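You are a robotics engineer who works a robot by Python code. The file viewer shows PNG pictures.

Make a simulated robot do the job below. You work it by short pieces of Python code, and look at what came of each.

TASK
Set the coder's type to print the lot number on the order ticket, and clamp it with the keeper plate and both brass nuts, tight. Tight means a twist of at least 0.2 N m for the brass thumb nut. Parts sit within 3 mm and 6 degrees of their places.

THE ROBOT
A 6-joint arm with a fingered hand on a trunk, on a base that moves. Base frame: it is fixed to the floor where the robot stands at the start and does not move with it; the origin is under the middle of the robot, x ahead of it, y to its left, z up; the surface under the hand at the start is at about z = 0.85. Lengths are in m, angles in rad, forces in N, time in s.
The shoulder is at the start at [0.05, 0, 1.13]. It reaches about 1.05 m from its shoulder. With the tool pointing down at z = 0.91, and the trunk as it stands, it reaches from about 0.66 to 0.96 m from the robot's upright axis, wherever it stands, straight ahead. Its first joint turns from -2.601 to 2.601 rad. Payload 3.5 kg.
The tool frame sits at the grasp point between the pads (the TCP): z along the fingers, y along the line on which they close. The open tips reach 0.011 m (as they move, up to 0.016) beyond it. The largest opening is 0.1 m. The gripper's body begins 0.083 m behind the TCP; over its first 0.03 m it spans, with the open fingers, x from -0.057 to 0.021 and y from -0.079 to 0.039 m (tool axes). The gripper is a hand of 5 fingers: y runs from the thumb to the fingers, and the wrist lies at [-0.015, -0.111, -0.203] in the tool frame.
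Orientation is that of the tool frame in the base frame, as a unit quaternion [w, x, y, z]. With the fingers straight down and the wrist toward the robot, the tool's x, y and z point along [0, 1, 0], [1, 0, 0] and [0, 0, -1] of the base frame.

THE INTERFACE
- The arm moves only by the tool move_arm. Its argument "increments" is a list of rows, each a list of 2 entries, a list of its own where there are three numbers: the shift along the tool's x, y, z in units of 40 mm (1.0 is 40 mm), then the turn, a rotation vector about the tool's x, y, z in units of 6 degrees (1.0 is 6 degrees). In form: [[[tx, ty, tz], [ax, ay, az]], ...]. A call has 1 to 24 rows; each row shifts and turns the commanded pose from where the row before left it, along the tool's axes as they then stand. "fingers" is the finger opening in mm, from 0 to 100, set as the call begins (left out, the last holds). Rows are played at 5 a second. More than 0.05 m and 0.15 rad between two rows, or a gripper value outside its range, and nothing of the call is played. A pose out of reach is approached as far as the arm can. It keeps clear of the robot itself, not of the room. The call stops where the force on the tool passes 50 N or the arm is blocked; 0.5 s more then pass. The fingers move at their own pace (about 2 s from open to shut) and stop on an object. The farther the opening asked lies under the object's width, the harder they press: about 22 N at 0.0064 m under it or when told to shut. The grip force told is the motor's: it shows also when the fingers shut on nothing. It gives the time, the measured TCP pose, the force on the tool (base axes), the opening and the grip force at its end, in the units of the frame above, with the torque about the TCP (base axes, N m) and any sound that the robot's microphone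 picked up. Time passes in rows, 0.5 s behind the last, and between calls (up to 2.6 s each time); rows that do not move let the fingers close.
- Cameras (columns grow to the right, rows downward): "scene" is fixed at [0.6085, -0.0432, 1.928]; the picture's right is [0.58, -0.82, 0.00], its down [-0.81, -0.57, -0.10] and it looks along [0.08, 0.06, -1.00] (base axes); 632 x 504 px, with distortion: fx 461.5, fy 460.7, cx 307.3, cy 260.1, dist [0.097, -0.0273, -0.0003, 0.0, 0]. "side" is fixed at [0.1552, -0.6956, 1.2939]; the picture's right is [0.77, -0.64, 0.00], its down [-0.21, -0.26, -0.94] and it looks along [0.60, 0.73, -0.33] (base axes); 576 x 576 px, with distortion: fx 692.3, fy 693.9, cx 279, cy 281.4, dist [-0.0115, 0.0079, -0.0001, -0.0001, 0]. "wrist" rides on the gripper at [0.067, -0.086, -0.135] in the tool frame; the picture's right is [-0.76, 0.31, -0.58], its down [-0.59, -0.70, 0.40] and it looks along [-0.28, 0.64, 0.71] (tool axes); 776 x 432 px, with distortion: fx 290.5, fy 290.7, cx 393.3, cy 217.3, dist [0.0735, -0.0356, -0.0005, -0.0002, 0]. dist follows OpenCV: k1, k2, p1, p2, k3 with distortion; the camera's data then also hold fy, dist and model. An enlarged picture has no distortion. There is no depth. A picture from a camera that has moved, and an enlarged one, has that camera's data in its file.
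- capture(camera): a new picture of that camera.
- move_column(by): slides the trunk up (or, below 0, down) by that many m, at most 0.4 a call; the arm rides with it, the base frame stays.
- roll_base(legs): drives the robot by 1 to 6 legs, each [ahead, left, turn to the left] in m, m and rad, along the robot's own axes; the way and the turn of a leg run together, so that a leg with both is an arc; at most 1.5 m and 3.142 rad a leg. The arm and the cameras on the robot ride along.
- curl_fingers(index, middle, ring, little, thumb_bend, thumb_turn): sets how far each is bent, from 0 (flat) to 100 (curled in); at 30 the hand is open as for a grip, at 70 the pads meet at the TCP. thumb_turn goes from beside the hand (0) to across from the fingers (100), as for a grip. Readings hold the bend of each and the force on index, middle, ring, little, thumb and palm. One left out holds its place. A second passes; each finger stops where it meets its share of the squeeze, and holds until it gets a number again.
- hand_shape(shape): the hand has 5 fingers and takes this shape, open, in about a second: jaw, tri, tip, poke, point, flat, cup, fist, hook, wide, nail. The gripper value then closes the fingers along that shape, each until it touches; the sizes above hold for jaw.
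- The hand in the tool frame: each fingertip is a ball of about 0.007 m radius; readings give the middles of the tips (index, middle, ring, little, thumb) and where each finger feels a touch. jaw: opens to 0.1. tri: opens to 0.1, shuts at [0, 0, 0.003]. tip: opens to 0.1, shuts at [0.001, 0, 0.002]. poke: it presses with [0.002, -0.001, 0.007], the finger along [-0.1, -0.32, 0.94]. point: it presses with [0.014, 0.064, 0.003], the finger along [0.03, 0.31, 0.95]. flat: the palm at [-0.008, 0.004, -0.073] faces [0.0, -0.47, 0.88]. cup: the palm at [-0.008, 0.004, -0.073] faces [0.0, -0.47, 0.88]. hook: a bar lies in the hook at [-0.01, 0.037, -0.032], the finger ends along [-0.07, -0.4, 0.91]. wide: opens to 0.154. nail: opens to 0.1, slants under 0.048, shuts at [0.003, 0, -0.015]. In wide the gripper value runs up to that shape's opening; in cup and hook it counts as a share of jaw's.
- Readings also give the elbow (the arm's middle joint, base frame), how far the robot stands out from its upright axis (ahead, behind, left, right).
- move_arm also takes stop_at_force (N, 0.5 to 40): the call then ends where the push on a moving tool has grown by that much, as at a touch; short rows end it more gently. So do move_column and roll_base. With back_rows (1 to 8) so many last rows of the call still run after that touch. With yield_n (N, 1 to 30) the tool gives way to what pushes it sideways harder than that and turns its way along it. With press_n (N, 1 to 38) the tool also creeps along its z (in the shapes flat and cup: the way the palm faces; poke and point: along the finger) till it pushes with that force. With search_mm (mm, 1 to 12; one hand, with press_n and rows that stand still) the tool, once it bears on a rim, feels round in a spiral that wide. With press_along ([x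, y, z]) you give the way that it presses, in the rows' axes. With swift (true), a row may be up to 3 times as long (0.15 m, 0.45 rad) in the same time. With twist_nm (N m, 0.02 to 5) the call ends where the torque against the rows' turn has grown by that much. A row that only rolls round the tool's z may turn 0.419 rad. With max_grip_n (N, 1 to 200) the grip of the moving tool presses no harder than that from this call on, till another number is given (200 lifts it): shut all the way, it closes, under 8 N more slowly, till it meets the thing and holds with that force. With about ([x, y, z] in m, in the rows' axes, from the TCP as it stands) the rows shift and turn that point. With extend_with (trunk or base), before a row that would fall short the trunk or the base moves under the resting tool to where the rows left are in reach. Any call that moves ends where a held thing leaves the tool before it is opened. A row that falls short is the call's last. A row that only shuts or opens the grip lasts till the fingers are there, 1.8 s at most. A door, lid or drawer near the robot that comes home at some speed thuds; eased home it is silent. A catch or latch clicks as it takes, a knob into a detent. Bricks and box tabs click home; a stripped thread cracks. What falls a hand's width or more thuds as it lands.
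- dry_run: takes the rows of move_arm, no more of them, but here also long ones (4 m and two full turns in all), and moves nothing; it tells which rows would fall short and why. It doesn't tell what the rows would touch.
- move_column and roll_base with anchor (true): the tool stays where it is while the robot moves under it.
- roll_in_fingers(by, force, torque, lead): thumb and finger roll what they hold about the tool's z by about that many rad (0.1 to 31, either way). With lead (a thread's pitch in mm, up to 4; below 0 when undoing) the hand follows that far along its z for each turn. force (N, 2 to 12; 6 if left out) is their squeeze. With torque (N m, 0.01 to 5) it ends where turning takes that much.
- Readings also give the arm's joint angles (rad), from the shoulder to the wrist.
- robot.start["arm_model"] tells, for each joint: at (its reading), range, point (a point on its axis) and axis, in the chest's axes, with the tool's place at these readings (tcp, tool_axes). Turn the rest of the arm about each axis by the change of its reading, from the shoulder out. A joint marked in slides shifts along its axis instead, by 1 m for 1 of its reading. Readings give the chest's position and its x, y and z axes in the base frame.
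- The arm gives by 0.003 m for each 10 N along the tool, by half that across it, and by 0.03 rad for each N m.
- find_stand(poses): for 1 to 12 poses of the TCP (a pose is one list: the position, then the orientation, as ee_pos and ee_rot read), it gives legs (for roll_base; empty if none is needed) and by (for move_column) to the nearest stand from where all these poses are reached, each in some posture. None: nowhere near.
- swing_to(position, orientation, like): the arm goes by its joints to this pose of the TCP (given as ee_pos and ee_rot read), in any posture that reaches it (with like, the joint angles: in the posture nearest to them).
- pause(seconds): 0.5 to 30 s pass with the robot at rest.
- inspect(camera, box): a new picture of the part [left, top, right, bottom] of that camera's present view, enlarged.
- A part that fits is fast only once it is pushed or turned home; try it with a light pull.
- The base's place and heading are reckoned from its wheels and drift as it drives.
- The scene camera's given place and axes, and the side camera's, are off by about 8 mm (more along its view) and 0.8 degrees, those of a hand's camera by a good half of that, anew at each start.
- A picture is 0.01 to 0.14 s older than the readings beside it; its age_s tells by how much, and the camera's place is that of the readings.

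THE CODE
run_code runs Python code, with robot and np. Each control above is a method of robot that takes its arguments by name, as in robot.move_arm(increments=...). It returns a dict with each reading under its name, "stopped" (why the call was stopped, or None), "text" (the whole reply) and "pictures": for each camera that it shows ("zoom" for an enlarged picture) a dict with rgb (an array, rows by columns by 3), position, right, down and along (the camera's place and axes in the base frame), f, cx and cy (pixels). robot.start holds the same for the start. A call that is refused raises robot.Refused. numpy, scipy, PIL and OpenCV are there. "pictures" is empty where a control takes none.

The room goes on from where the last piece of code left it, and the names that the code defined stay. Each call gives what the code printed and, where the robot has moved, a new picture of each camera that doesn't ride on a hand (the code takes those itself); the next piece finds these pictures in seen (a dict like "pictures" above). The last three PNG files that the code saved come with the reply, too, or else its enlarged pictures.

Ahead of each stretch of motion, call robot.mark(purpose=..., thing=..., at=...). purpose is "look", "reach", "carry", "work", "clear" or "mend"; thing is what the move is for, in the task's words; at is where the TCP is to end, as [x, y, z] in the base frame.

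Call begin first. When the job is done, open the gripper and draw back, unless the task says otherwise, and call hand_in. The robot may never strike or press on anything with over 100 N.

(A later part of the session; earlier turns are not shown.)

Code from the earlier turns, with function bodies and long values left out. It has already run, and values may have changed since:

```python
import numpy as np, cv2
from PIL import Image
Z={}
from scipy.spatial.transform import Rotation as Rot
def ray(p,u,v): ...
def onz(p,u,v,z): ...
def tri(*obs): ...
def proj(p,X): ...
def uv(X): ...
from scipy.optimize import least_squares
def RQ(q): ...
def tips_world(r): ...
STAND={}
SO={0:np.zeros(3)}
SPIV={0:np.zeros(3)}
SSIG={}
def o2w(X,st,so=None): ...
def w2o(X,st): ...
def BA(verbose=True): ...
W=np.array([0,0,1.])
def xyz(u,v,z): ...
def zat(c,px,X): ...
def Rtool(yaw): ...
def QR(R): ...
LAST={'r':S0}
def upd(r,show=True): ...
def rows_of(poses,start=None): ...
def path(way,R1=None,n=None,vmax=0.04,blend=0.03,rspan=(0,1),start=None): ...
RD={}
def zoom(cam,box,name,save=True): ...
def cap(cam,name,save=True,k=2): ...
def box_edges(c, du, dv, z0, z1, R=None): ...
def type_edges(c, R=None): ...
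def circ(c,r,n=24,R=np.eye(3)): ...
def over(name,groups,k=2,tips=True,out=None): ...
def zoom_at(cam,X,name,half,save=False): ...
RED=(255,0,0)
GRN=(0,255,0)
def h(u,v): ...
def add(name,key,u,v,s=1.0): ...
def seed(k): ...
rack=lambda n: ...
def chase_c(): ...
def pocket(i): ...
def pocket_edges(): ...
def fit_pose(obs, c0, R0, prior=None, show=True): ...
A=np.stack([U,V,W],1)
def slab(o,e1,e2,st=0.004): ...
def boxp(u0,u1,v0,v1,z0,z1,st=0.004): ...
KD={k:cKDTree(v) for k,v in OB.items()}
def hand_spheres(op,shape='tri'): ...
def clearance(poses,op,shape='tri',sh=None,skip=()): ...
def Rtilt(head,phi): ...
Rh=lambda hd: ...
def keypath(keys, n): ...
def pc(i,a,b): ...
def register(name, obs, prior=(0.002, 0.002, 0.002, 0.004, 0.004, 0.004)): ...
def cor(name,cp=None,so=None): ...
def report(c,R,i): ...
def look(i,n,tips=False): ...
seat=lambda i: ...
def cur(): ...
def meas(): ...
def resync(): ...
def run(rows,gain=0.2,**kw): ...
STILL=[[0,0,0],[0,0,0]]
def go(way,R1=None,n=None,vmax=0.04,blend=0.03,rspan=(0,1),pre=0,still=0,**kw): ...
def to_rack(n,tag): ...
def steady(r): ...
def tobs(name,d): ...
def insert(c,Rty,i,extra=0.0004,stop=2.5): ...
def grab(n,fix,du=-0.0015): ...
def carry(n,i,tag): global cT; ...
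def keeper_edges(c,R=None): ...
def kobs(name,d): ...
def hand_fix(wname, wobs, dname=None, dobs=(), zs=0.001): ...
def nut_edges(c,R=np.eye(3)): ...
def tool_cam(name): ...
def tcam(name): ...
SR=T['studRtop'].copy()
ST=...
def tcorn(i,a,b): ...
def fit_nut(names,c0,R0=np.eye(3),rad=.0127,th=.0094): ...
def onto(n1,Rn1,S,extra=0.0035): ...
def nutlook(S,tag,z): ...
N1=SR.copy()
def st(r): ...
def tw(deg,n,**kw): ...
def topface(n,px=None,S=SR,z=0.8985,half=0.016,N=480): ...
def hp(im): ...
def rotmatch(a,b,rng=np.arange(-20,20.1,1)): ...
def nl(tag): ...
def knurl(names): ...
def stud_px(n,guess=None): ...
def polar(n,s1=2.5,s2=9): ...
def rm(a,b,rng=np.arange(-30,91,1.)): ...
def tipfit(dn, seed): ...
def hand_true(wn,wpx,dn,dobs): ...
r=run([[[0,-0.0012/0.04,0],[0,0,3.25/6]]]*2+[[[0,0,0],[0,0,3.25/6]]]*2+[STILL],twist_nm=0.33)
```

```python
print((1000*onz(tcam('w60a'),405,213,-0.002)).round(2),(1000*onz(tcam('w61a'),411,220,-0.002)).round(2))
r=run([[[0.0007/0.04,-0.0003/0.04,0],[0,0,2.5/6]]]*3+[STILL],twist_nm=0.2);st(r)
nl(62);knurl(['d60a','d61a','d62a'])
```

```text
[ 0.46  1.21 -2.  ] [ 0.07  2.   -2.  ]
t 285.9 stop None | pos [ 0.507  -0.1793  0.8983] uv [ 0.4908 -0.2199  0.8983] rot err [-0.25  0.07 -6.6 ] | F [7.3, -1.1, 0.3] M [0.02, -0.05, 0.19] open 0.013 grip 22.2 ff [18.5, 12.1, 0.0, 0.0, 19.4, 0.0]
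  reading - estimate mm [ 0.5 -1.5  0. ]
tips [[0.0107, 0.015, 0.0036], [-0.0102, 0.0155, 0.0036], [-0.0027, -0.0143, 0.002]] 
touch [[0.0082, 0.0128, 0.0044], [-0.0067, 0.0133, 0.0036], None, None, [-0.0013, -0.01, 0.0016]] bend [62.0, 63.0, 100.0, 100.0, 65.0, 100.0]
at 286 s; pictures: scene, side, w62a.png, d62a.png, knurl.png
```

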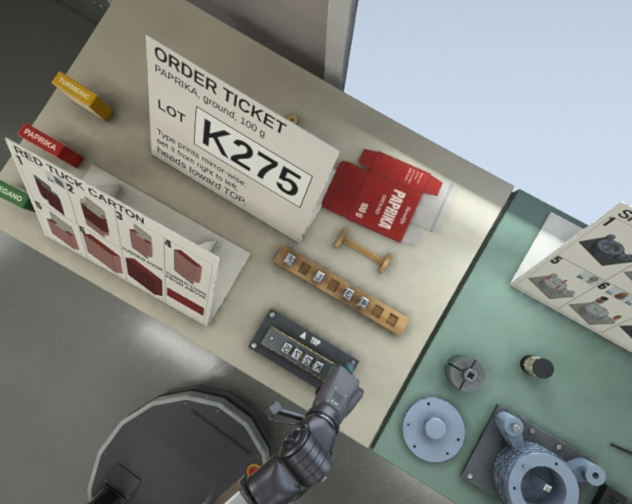

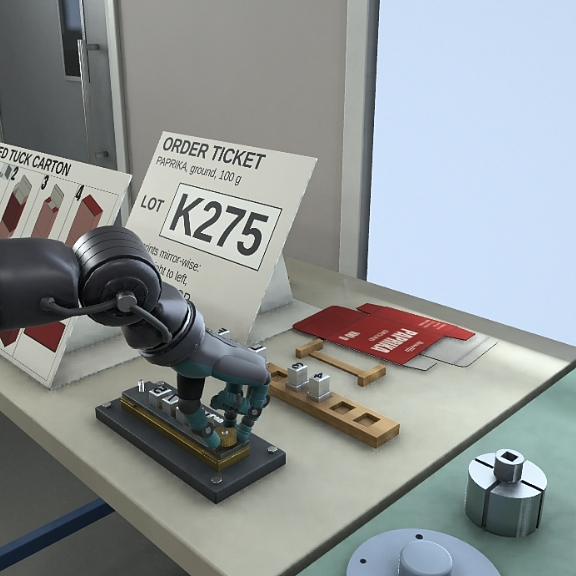

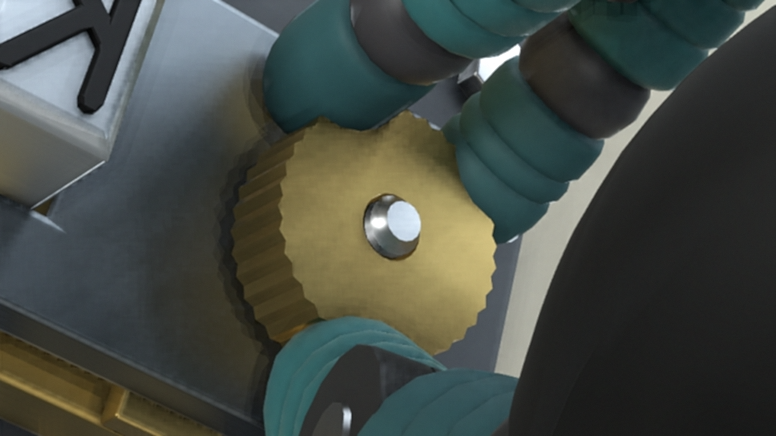

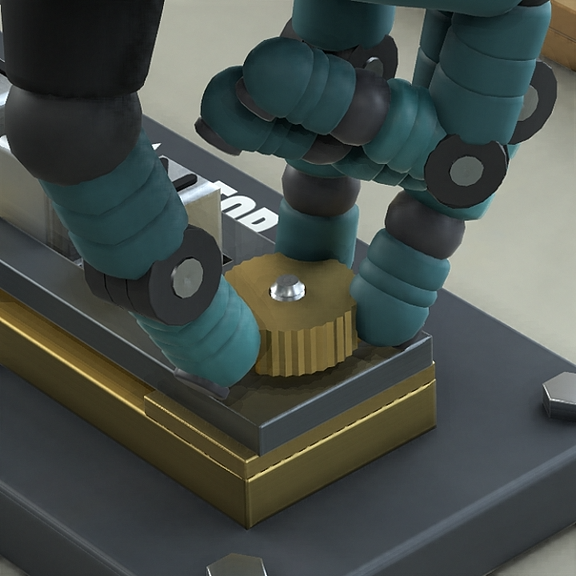

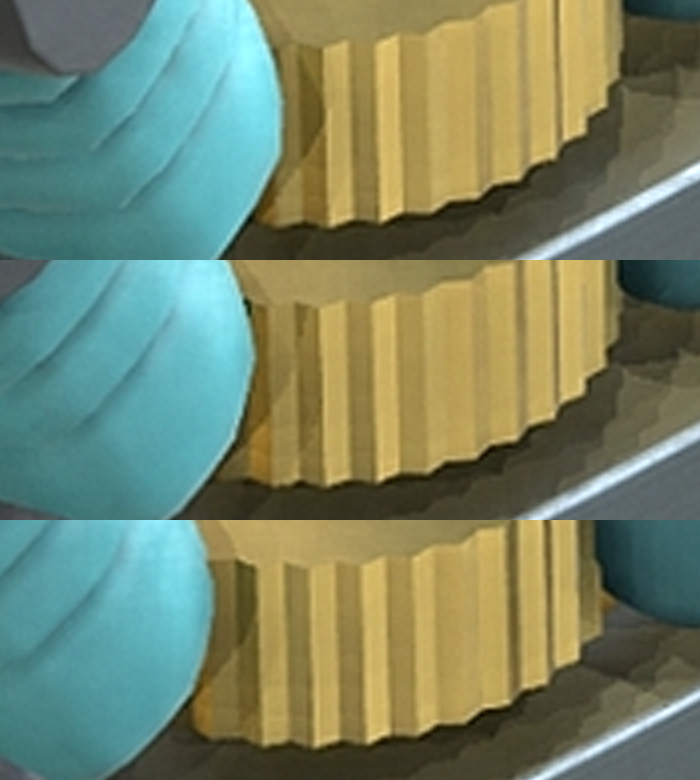

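```python
print((1000*onz(tcam('w62a'),404,220,-0.002)).round(2))
r=run([[[0.0002/0.04,-0.001/0.04,0],[0,0,3/6]]]*3+[STILL],twist_nm=0.2);st(r)
nl(63);knurl(['d61a','d62a','d63a'])
```

```text
[-0.19  2.88 -2.  ]
t 286.9 stop None | pos [ 0.505  -0.1799  0.8969] uv [ 0.4887 -0.2203  0.8969] rot err [ -0.4   -0.1  -15.69] | F [9.5, -7.1, -0.6] M [0.0, -0.07, 0.19] open 0.0149 grip 21.9 ff [18.0, 13.2, 0.0, 0.0, 19.9, 0.0]
  reading - estimate mm [ 1.2 -2.7 -1.4]
tips [[0.0095, 0.0179, 0.0034], [-0.0084, 0.0159, 0.0044], [-0.0009, -0.014, 0.0027]] 
touch [[0.0081, 0.0145, 0.0041], [-0.0056, 0.0129, 0.004], None, None, [0.0016, -0.0092, 0.0021]] bend [59.0, 63.0, 100.0, 100.0, 65.0, 100.0]
at 287 s; pictures: scene, side, w63a.png, d63a.png, knurl.png
```

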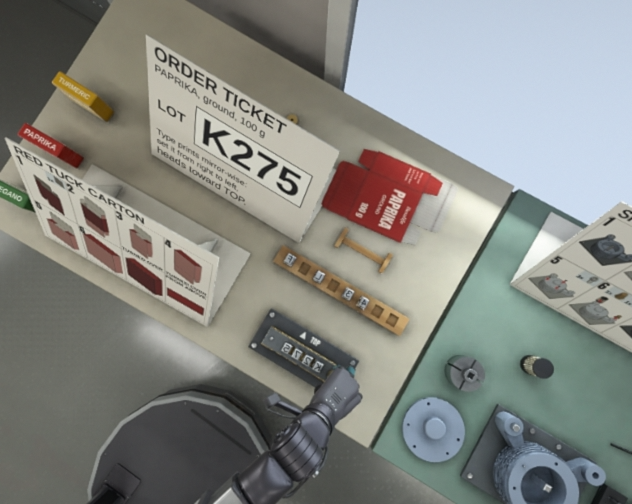

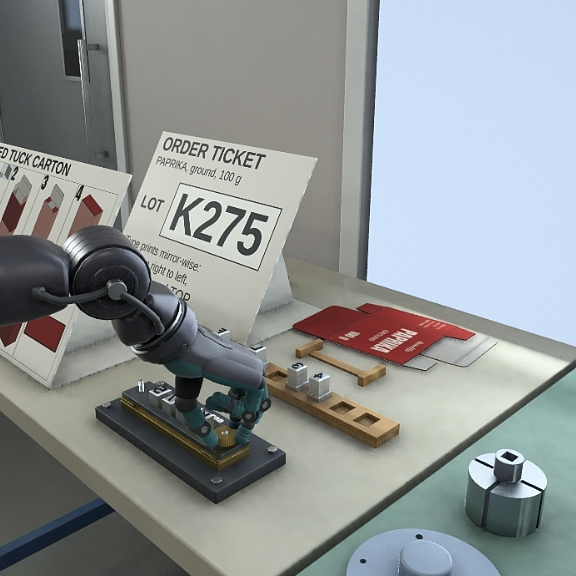

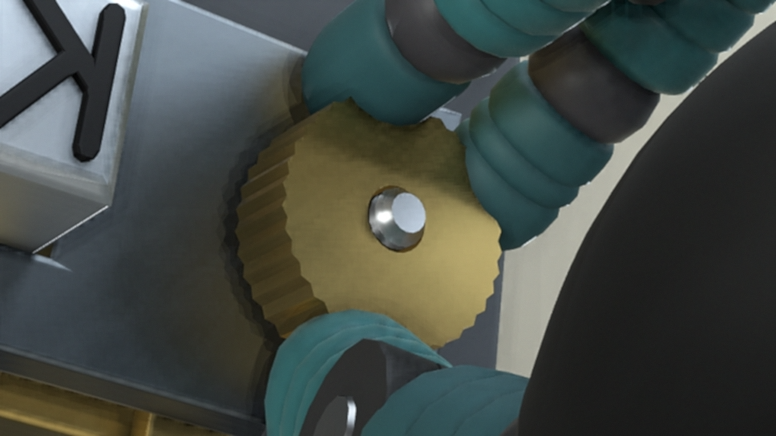

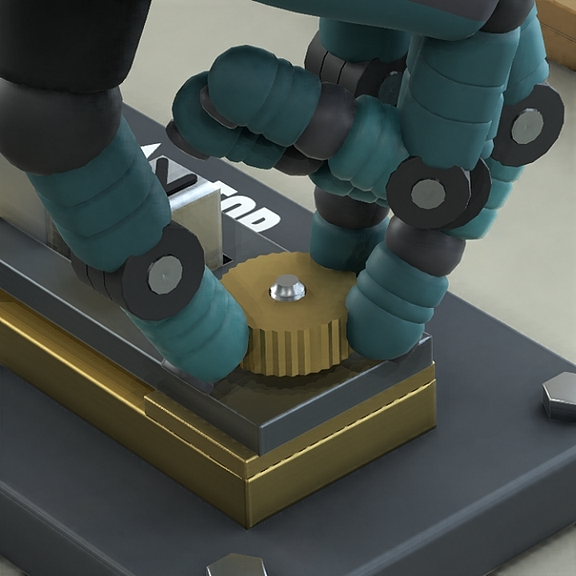

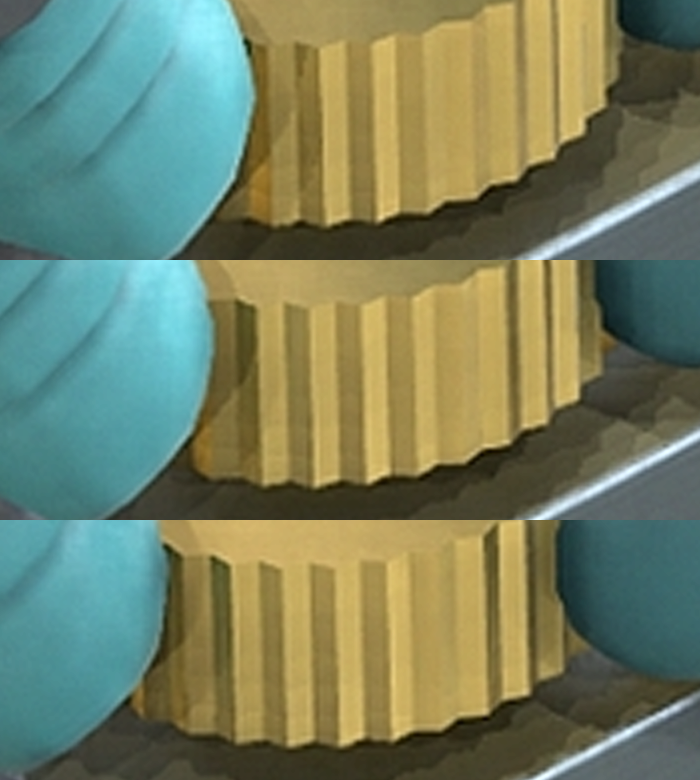

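```python
def tnut(r,c):
    R=RQ(r['ee_rot']);F=np.array(r['ft_force']);return round(float(r['wrist_torque'][2]-np.cross(R@np.array([c[0],c[1],0]),F)[2]),3)
c=onz(tcam('w63a'),408,213,-0.003);print((1000*c).round(2),tnut(LAST['r'],c))
def twist_about(c,deg,n,shift=(0,0,0),**kw):
    c=np.array([c[0],c[1],0.]);Q=Rot.from_rotvec([0,0,np.radians(deg/n)]).as_matrix();t=c-Q@c+np.array(shift)/n
    return run([[list(map(float,t/0.04)),[0,0,deg/n/6]]]*n+[STILL]*kw.pop('still',1),**kw)
r=twist_about(c,14,4,twist_nm=0.2);st(r);print(tnut(r,c))
nl(64);knurl(['d62a','d63a','d64a'])
```

```text
[ 2.29  2.81 -3.  ] 0.229
t 288.4 stop None | pos [ 0.5062 -0.1746  0.8977] uv [ 0.4903 -0.2151  0.8977] rot err [ -0.22  -0.58 -29.57] | F [14.7, 3.0, -0.3] M [-0.02, -0.09, 0.17] open 0.0151 grip 22.2 ff [15.1, 14.8, 0.0, 0.0, 16.2, 0.0]
  reading - estimate mm [ 2.9  2.2 -0.3]
tips [[0.0083, 0.0161, 0.0041], [-0.0107, 0.018, 0.0044], [0.0068, -0.0111, 0.0011]] 
touch [[0.0059, 0.0125, 0.0041], [-0.0087, 0.0143, 0.0037], None, None, [0.0047, -0.0057, 0.0005]] bend [61.0, 61.0, 100.0, 100.0, 65.0, 98.0]
0.173
at 288 s; pictures: scene, side, w64a.png, d64a.png, knurl.png
```

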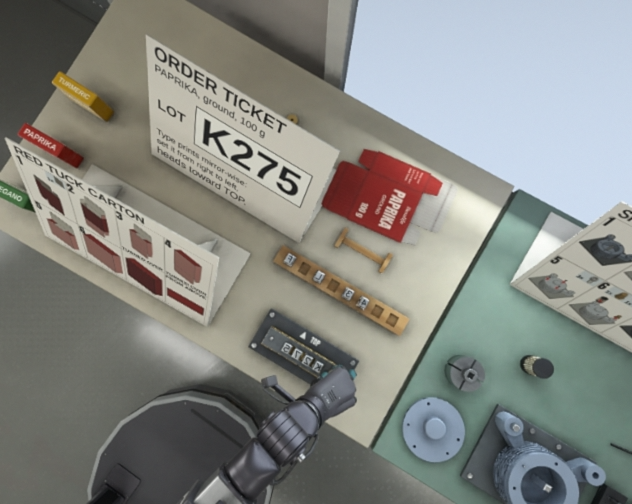

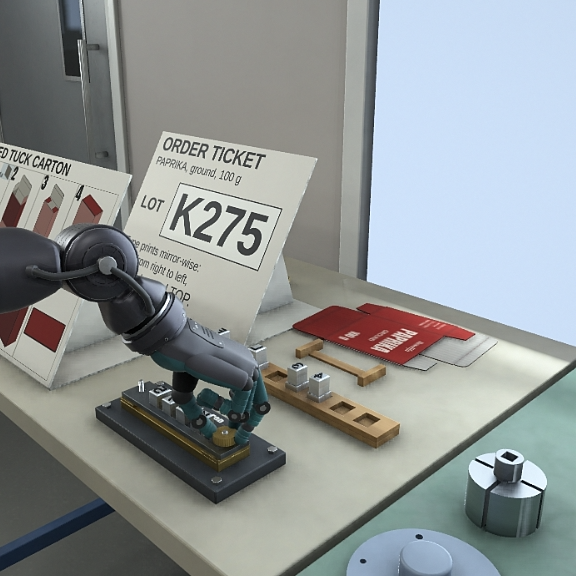

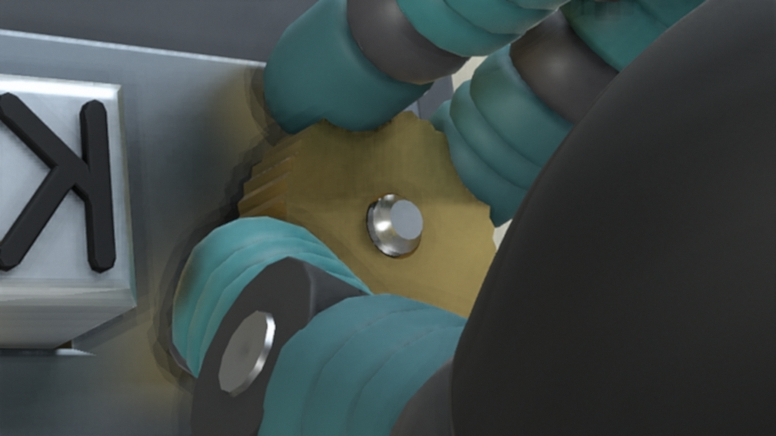

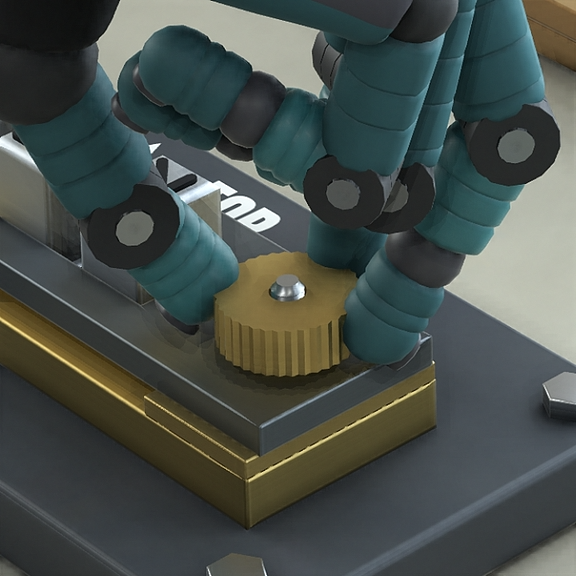

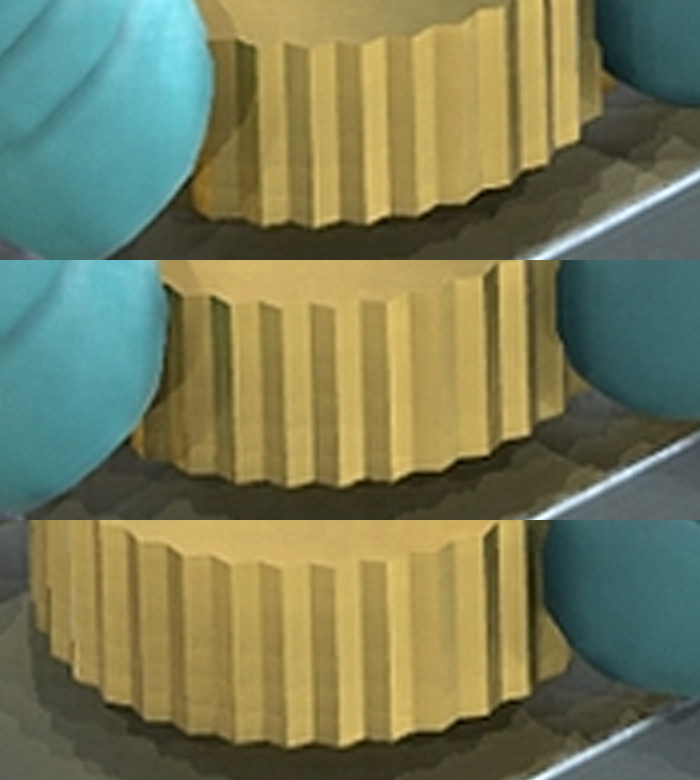

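```python
N2=onz(cor('s_nut2'),312,248,0.8623);print(uv(N2),N2)
print(robot.start['arm_model'])
print({k:(len(v.data),(v.data@A).min(0).round(3).tolist(),(v.data@A).max(0).round(3).tolist()) for k,v in KD.items()})
cap('scene','scur',save=True)
zoom_at('scene',N2,'s64a',40,save=True)
zoom('side',[0,0,288,288],'d64b')
```

```text
[0.9507 0.1554 0.8623] [0.9349 0.2321 0.8623]
{'at': [0.59027, 1.93766, 0.0, 0.17349, 0.34732, -1.38963, -0.55641], 'range': [[-2.56563, 2.56563], [0.66323, 2.40855], [0.0, 0.0], [0.0, 0.33161], [-2.86234, 2.86234], [-2.00713, 2.00713], [-3.00197, 3.00197]], 'point': [[0.0507, 0.0001, -0.1297], [0.0508, 0.0001, 0.0003], [0.3301, -0.1869, 0.1292], [0.4802, -0.2874, 0.1985], [0.4802, -0.2874, 0.1985], [0.5577, -0.3394, 0.2343], [0.5968, -0.3394, 0.1824]], 'axis': [[-0.0007, -0.0001, -1.0], [-0.5566, -0.8308, 0.0005], [0.0, 0.0, 0.0], [0.7758, -0.5195, 0.3581], [0.7758, -0.5195, 0.3581], [-0.4222, -0.8492, -0.3173], [0.6011, -0.0002, -0.7992]], 'slides': [False, False, False, True, False, False, False], 'tcp': [0.6688, -0.3244, 0.0313], 'tool_axes': [[0.0001, 1.0, -0.0002], [1.0, -0.0001, -0.0009], [-0.0009, -0.0002, -1.0]]}
{'table': (20240, [0.397, -0.371, 0.852], [1.087, 0.679, 0.852]), 'chase': (3296, [0.451, -0.255, 0.852], [0.547, -0.026, 0.881]), 'studs': (384, [0.492, -0.221, 0.88], [0.498, -0.059, 0.901]), 'rack': (3198, [0.642, -0.305, 0.852], [0.687, 0.025, 0.896]), 'keeper': (1076, [0.749, -0.233, 0.852], [0.789, -0.049, 0.871]), 'card': (13640, [0.442, 0.076, 0.852], [0.63, 0.516, 1.116]), 'ticket': (13151, [0.722, -0.008, 0.852], [0.905, 0.392, 1.116]), 'wall': (9301, [1.12, -0.5, 0.8], [1.12, 0.8, 1.5]), 'turmeric': (2574, [0.735, 0.52, 0.852], [0.775, 0.615, 0.98])}
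at 288 s; pictures: scur.png, s64a.png, d64b.png
```

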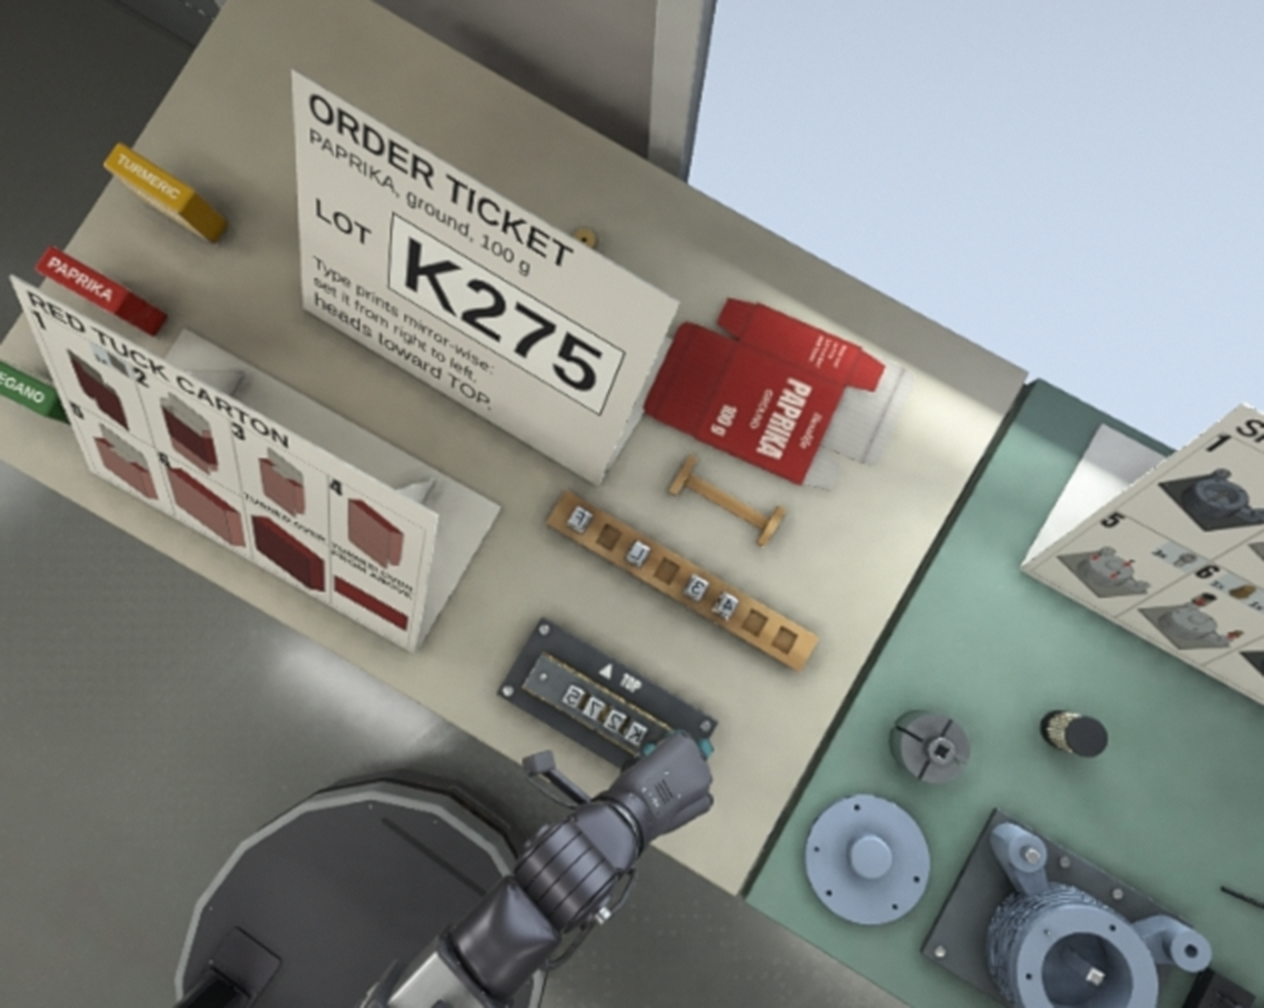

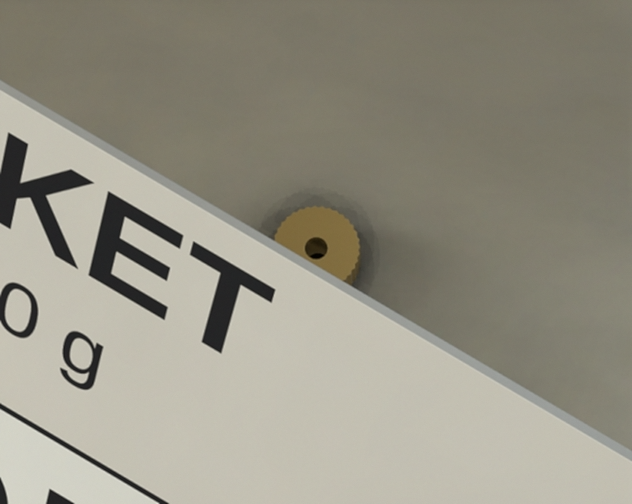

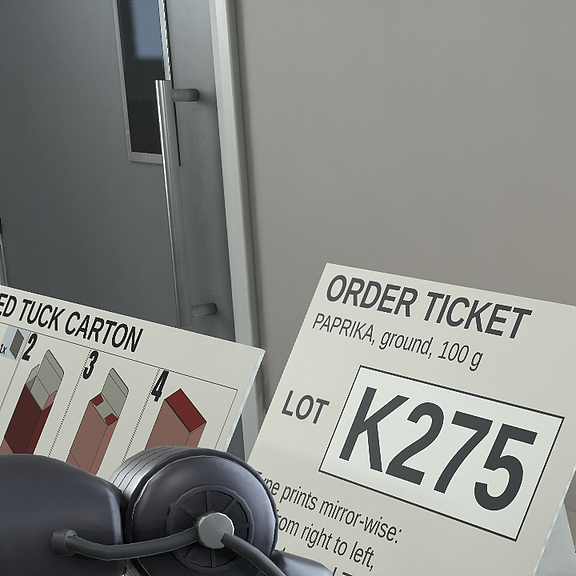

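```python
N2=onz(cor('s64a'),316,248,0.8623);print(uv(N2))
def clr(poses,op,shape,sh,skip=('keeper',)):
    S=hand_spheres(op,shape);best={}
    for i,(p,R) in enumerate(poses):
        s_=sh[i] if np.ndim(sh)==2 else sh
        P=p+S[:,:3]@R.T;rad=S[:,3];w=p+R@np.array([-.015,-.111,-.203]);L=np.linalg.norm(s_-w);d=(s_-w)/L
        ts=np.arange(0,L,.02);P=np.vstack([P,w+ts[:,None]*d]);rad=np.r_[rad,np.where(ts<.17,.047,.065)]
        for k in KD:
            if k in skip: continue
            e=KD[k].query(P)[0]-rad;j=e.argmin()
            if k not in best or e[j]<best[k][0]: best[k]=(round(float(e[j]),3),i,(S[j,:3].round(3).tolist() if j<len(S) else 'arm%.2f'%ts[j-len(S)]))
    return {k:v for k,v in best.items() if v[0]<0.07 and k!='table'},round(float(L),3)
for ub,vb,hb in((0.76,1.04,-70),(0.72,1.04,-70)):
  sh=xyz(ub+.05*np.cos(np.radians(hb)),vb+.05*np.sin(np.radians(hb)),1.13)
  for hd in(-90,-100,-110,-120):
    print(ub,vb,hd,clr([(N2+W*z,Rtilt(hd,0)) for z in(0,0.03,.06,.1,.15,.2,.3)],0.042,'tip',sh))
# what the scene camera sees of the floor along the way
c=cor('scur');im=cv2.resize(Z['scur']['rgb'],None,fx=2,fy=2,interpolation=cv2.INTER_CUBIC);im=np.clip(255*(im/255.)**0.6,0,255).astype(np.uint8)
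def circ_px(u,v,r,z): return (proj(c,np.array([xyz(u+r*np.cos(a),v+r*np.sin(a),z) for a in np.linspace(0,2*np.pi,60)]))*2).astype(np.int32)
b0=uv(np.array([-0.157,-0.051,0]));print(b0)
for u,v in((b0[0],b0[1]),(b0[0],0.45),(0.02,0.87),(0.44,1.05),(0.76,1.04)):
    cv2.polylines(im,[circ_px(u,v,.31,0.0)],True,(255,0,0),1)
Image.fromarray(im).save('floor.png')
```

```text
[0.9506 0.1553 0.8623]
0.76 1.04 -90 ({'ticket': (-0.004, 1, 'arm0.18')}, 0.78)
0.76 1.04 -100 ({'ticket': (0.005, 2, 'arm0.18'), 'wall': (0.058, 6, [0.072, -0.096, -0.146])}, 0.783)
0.76 1.04 -110 ({'ticket': (0.014, 2, 'arm0.18'), 'wall': (0.045, 6, [0.072, -0.096, -0.146])}, 0.79)
0.76 1.04 -120 ({'ticket': (0.023, 2, 'arm0.18'), 'wall': (0.035, 0, [0.072, -0.096, -0.146])}, 0.801)
0.72 1.04 -90 ({'ticket': (-0.01, 2, 'arm0.18'), 'turmeric': (0.069, 0, 'arm0.36')}, 0.789)
0.72 1.04 -100 ({'ticket': (-0.002, 2, 'arm0.18'), 'wall': (0.058, 6, [0.072, -0.096, -0.146])}, 0.793)
0.72 1.04 -110 ({'ticket': (0.006, 2, 'arm0.18'), 'wall': (0.045, 6, [0.072, -0.096, -0.146])}, 0.801)
0.72 1.04 -120 ({'ticket': (0.015, 2, 'arm0.18'), 'wall': (0.035, 0, [0.072, -0.096, -0.146])}, 0.812)
[-0.1606 -0.0381  0.    ]
at 288 s; pictures: floor.png
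```

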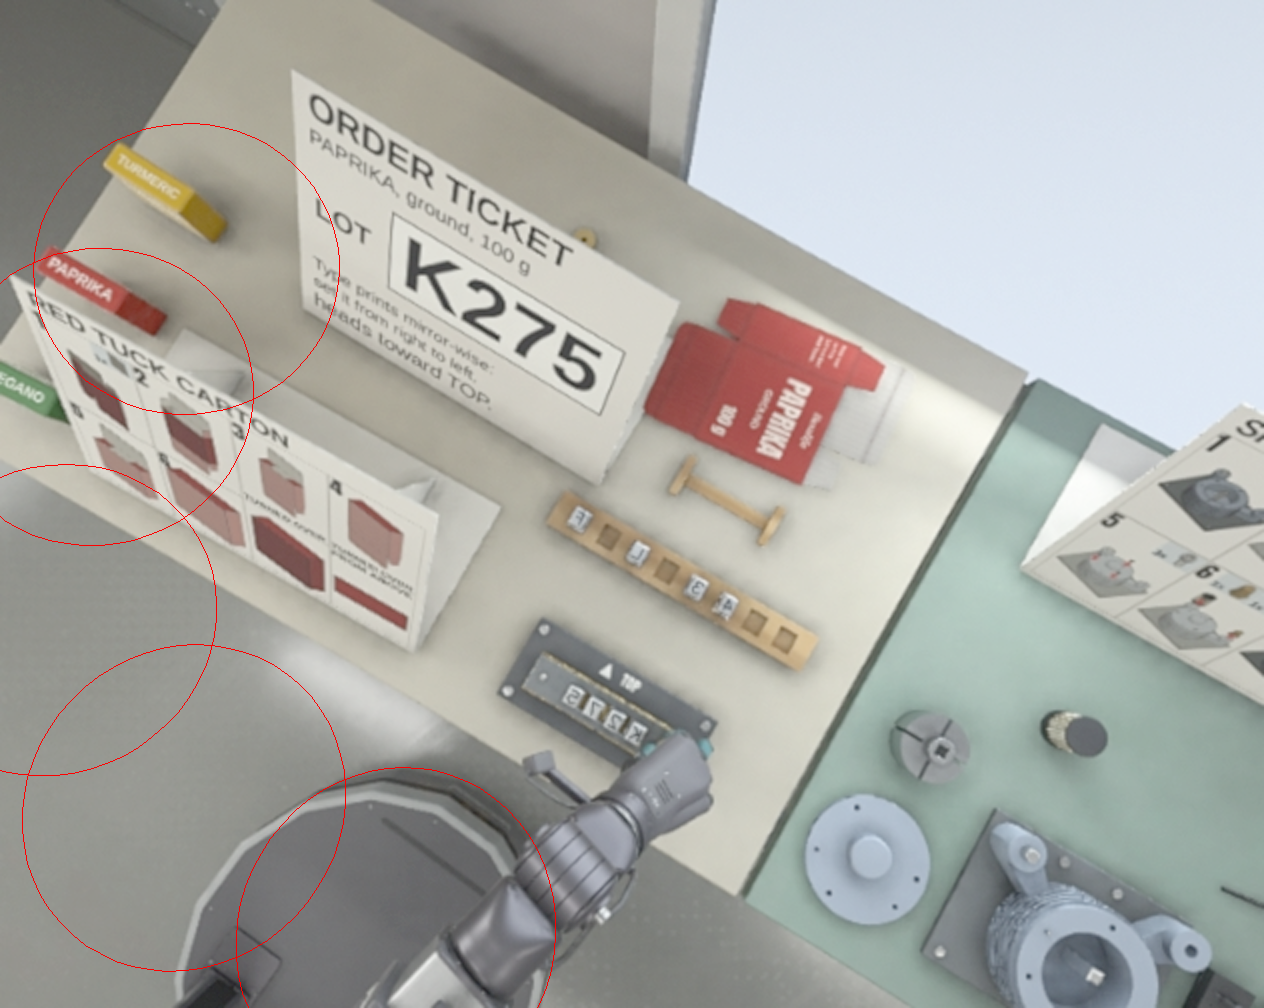

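```python
r=LAST['r'];p,R=meas();w=o2w(p+R@np.array([-.015,-.111,-.203]),ST);sh=o2w(np.array(r['chest position'])+np.array(r['chest axes'][0])*.0508,ST);d=(sh-w)/np.linalg.norm(sh-w);print(np.linalg.norm(sh-w),r['joint angles'])
zoom('scene',[170,340,376,504],'s64b',save=False);zoom('side',[0,170,220,390],'d64c',save=False)
for n,ax in(('s64b',np.cross(d,W)),('d64c',W)):
    E=[(w+d*t-ax*.065,w+d*t+ax*.065) for t in np.arange(0,.31,.05)];E2=[(w+ax*s,w+d*.3+ax*s) for s in(-.05,0,.05)]
    over(n,[(E,RED),(E2,GRN)],tips=False)
print([k for k in Z if k[0] in 'sd' and Z[k]['rgb'].shape[:2] in((504,632),(576,576)) and Z[k]['f']<700])
```

```text
0.5127128617463929 [0.18, 1.513, 0.0, 0.035, -0.202, -0.887, 0.335]
['d0', 's0', 'scur']
at 288 s; pictures: s64b_o.png, d64c_o.png
```

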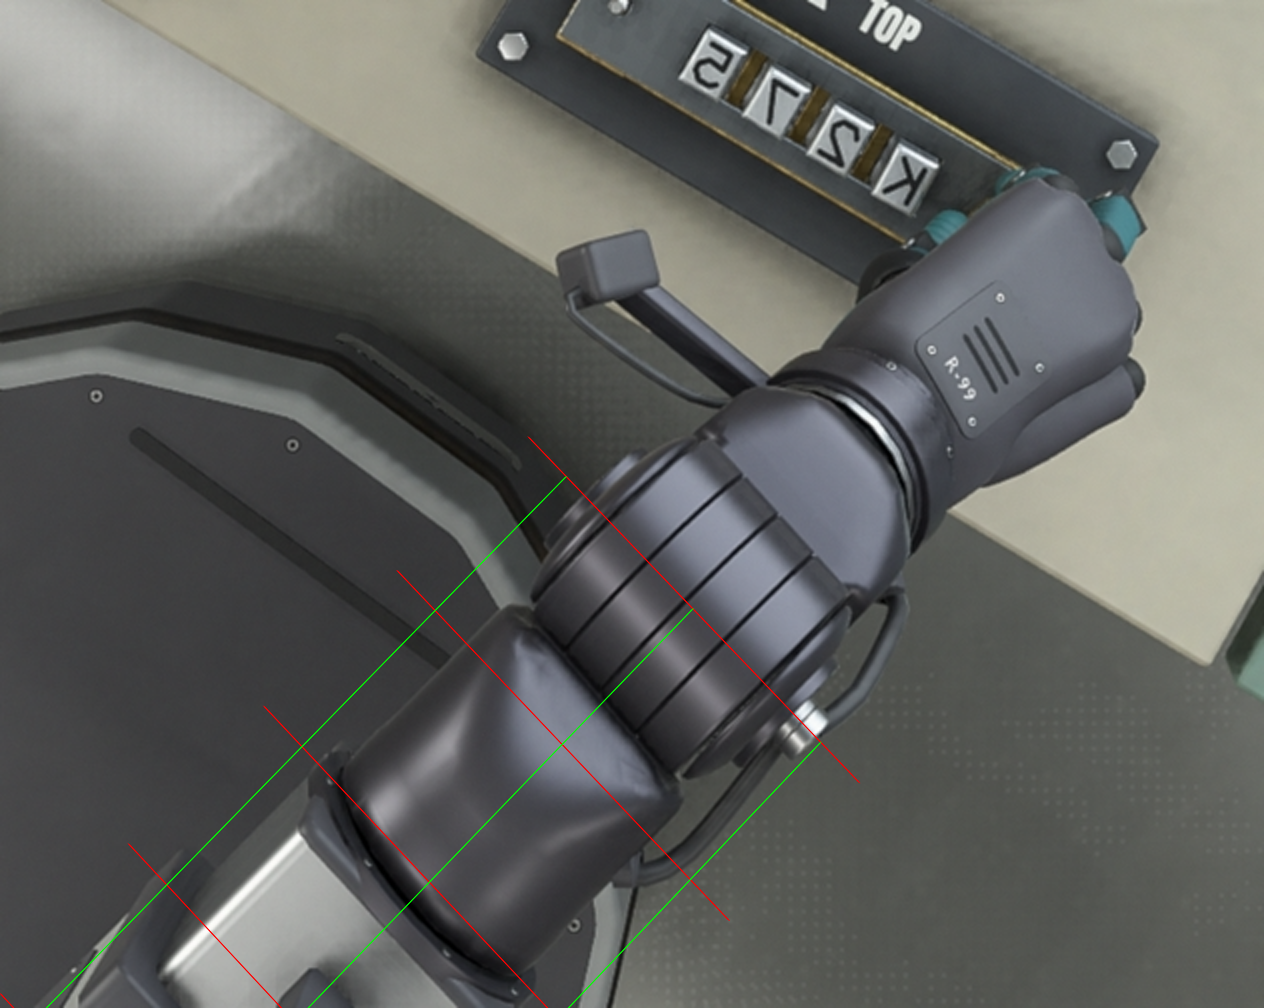

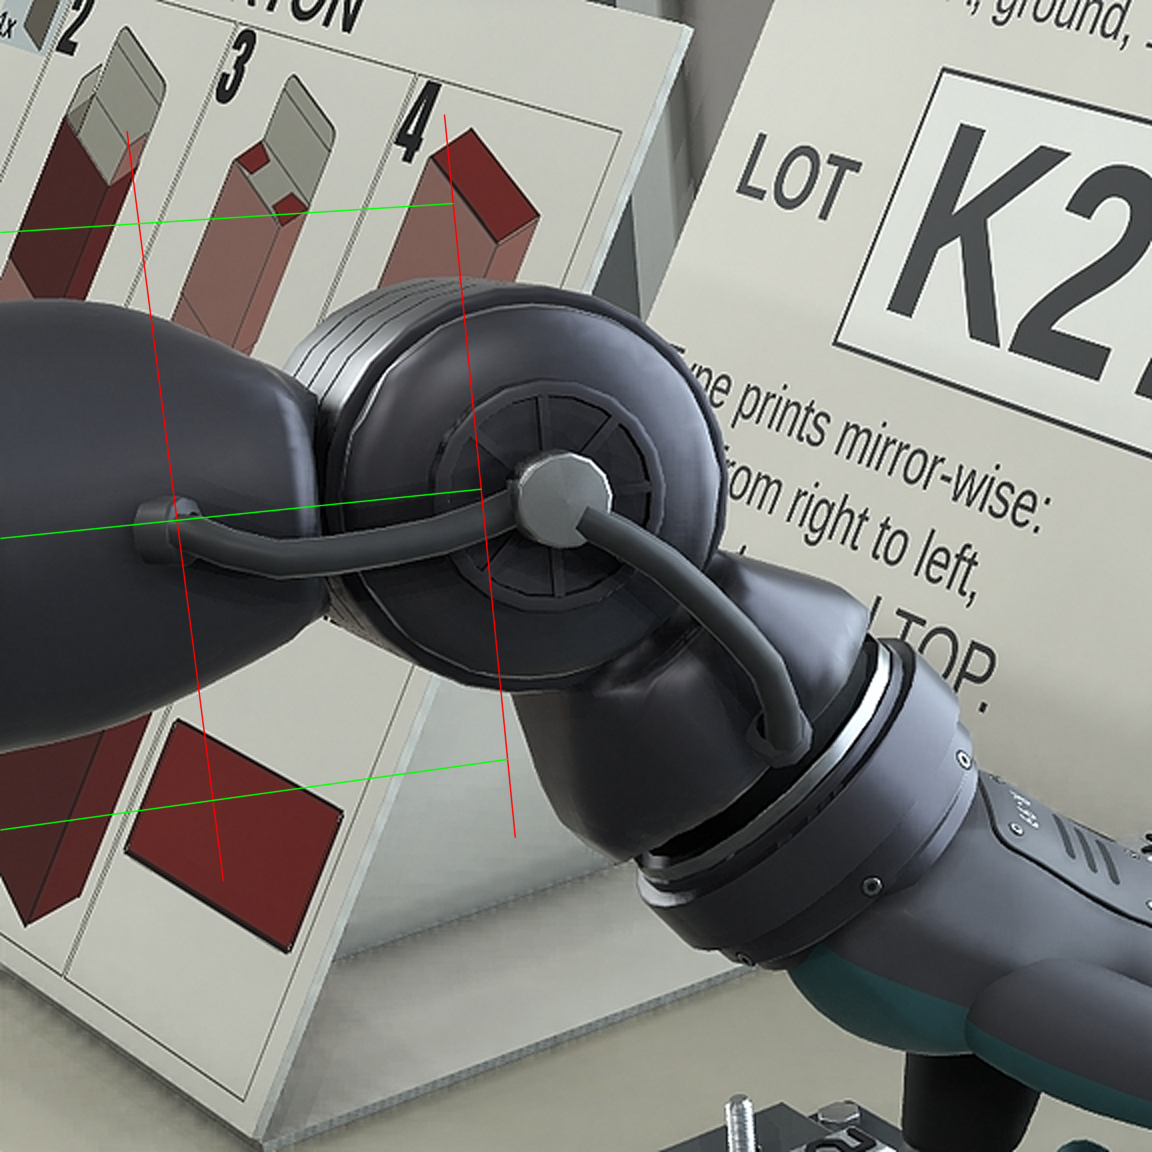

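```python
b=np.array(LAST['r']['robot x, y, heading']);print(b)
tp=np.array([b[0]+0.70,b[1]-0.03,1.19])
robot.mark(purpose='clear',thing='brass thumb nut',at=list(map(float,tp)))
p,R=cur()
r=go([p+W*0.06,tp],Rtilt(-34.66,0),pre=2,fingers=46,blend=0.05)
cap('wrist','wcur',save=True);zoom_at('side',N1,'d65a',48,save=True);knurl(['d63a','d64a','d65a'])
```

```text
[-0.1574 -0.0516 -0.001 ]
t 293.8 stop None | pos [ 0.5416 -0.0805  1.1901] uv [ 0.5333 -0.1242  1.1901] rot err [  0.16   0.17 -34.66] | F [0.4, -0.3, 0.9] M [0.02, -0.01, 0.01] open 0.048 grip 0.0 ff [0.0, 0.0, 0.0, 0.0, 0.0, 0.0]
  reading - estimate mm [-0.9  1.2  0.1]
at 294 s; pictures: scene, side, wcur.png, d65a.png, knurl.png
```

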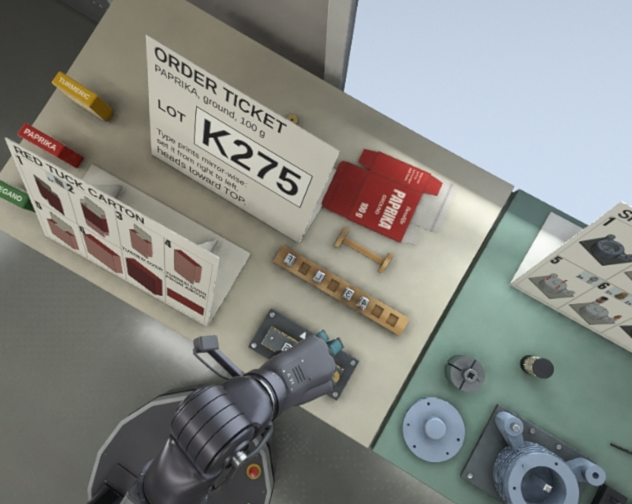

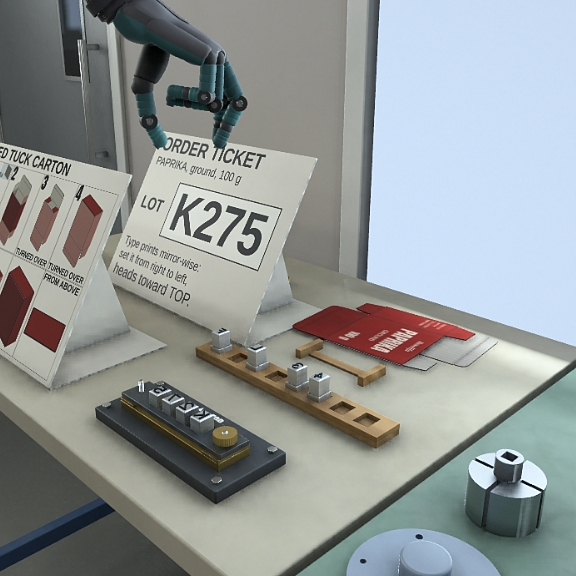

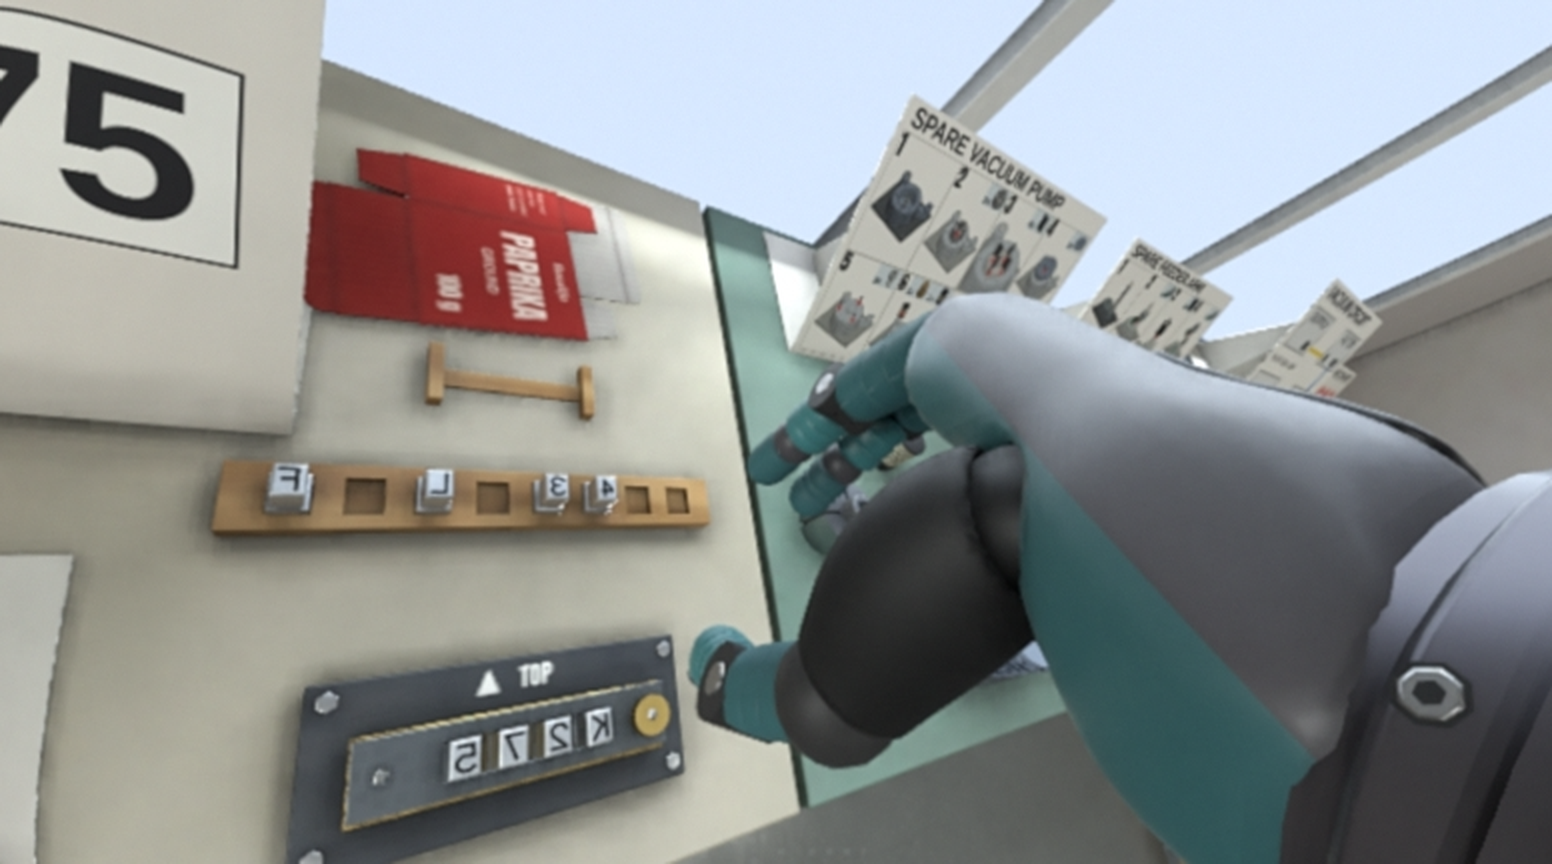

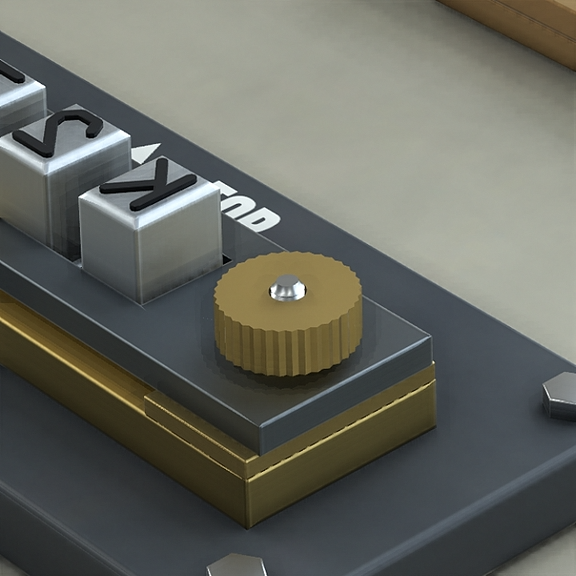

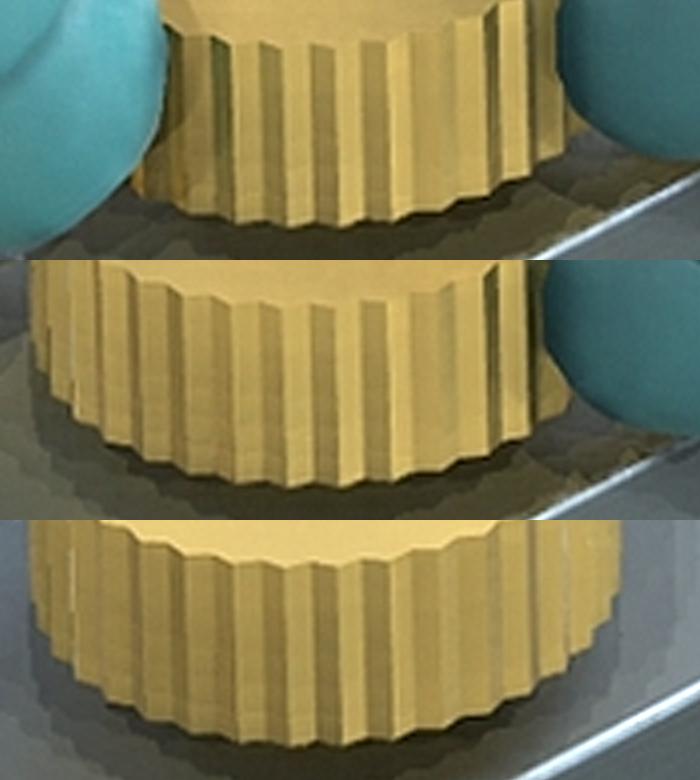

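```python
robot.mark(purpose='reach',thing='second brass thumb nut',at=list(map(float,N2)))
d=A@np.array([0.12,0.84,0])
r=upd(robot.roll_base(legs=[[float(d[0]),float(d[1]),0.0]]));resync();print(r['robot x, y, heading'],r['text'].splitlines()[-1])
ST=4;SO[4]=SO[3].copy();SPIV[4]=np.array([*r['robot x, y, heading'][:2],0]);SSIG[4]=np.array([.02,.02,.02])
cap('wrist','wcur',save=False);Z['w66']=Z['wcur'];STAND['w66']=4;RD['w66']=r
im=cv2.resize(Z['w66']['rgb'],None,fx=2,fy=2,interpolation=cv2.INTER_CUBIC);c=cor('w66')
for u,v in((0.44,1.05),(0.75,1.04)):
    cv2.polylines(im,[circ_px(u,v,.31,0.0)],True,(255,0,0),1)
Image.fromarray(im).save('w66.png')
```

```text
t 298.4 stop None | pos [0.5919 0.7783 1.191 ] uv [0.6532 0.7276 1.191 ] rot err [  0.15   0.34 -33.99] | F [-0.5, 0.2, 1.0] M [-0.02, -0.03, 0.01] open 0.048 grip 0.1 ff [0.0, 0.0, 0.1, 0.1, 0.0, 0.0]
[-0.1105, 0.8033, 0.015] chest axes: [[0.9999, 0.0126, 0.0006], [-0.0126, 0.9999, -0.0004], [-0.0006, 0.0004, 1.0]]
at 298 s; pictures: scene, side, w66.png
```

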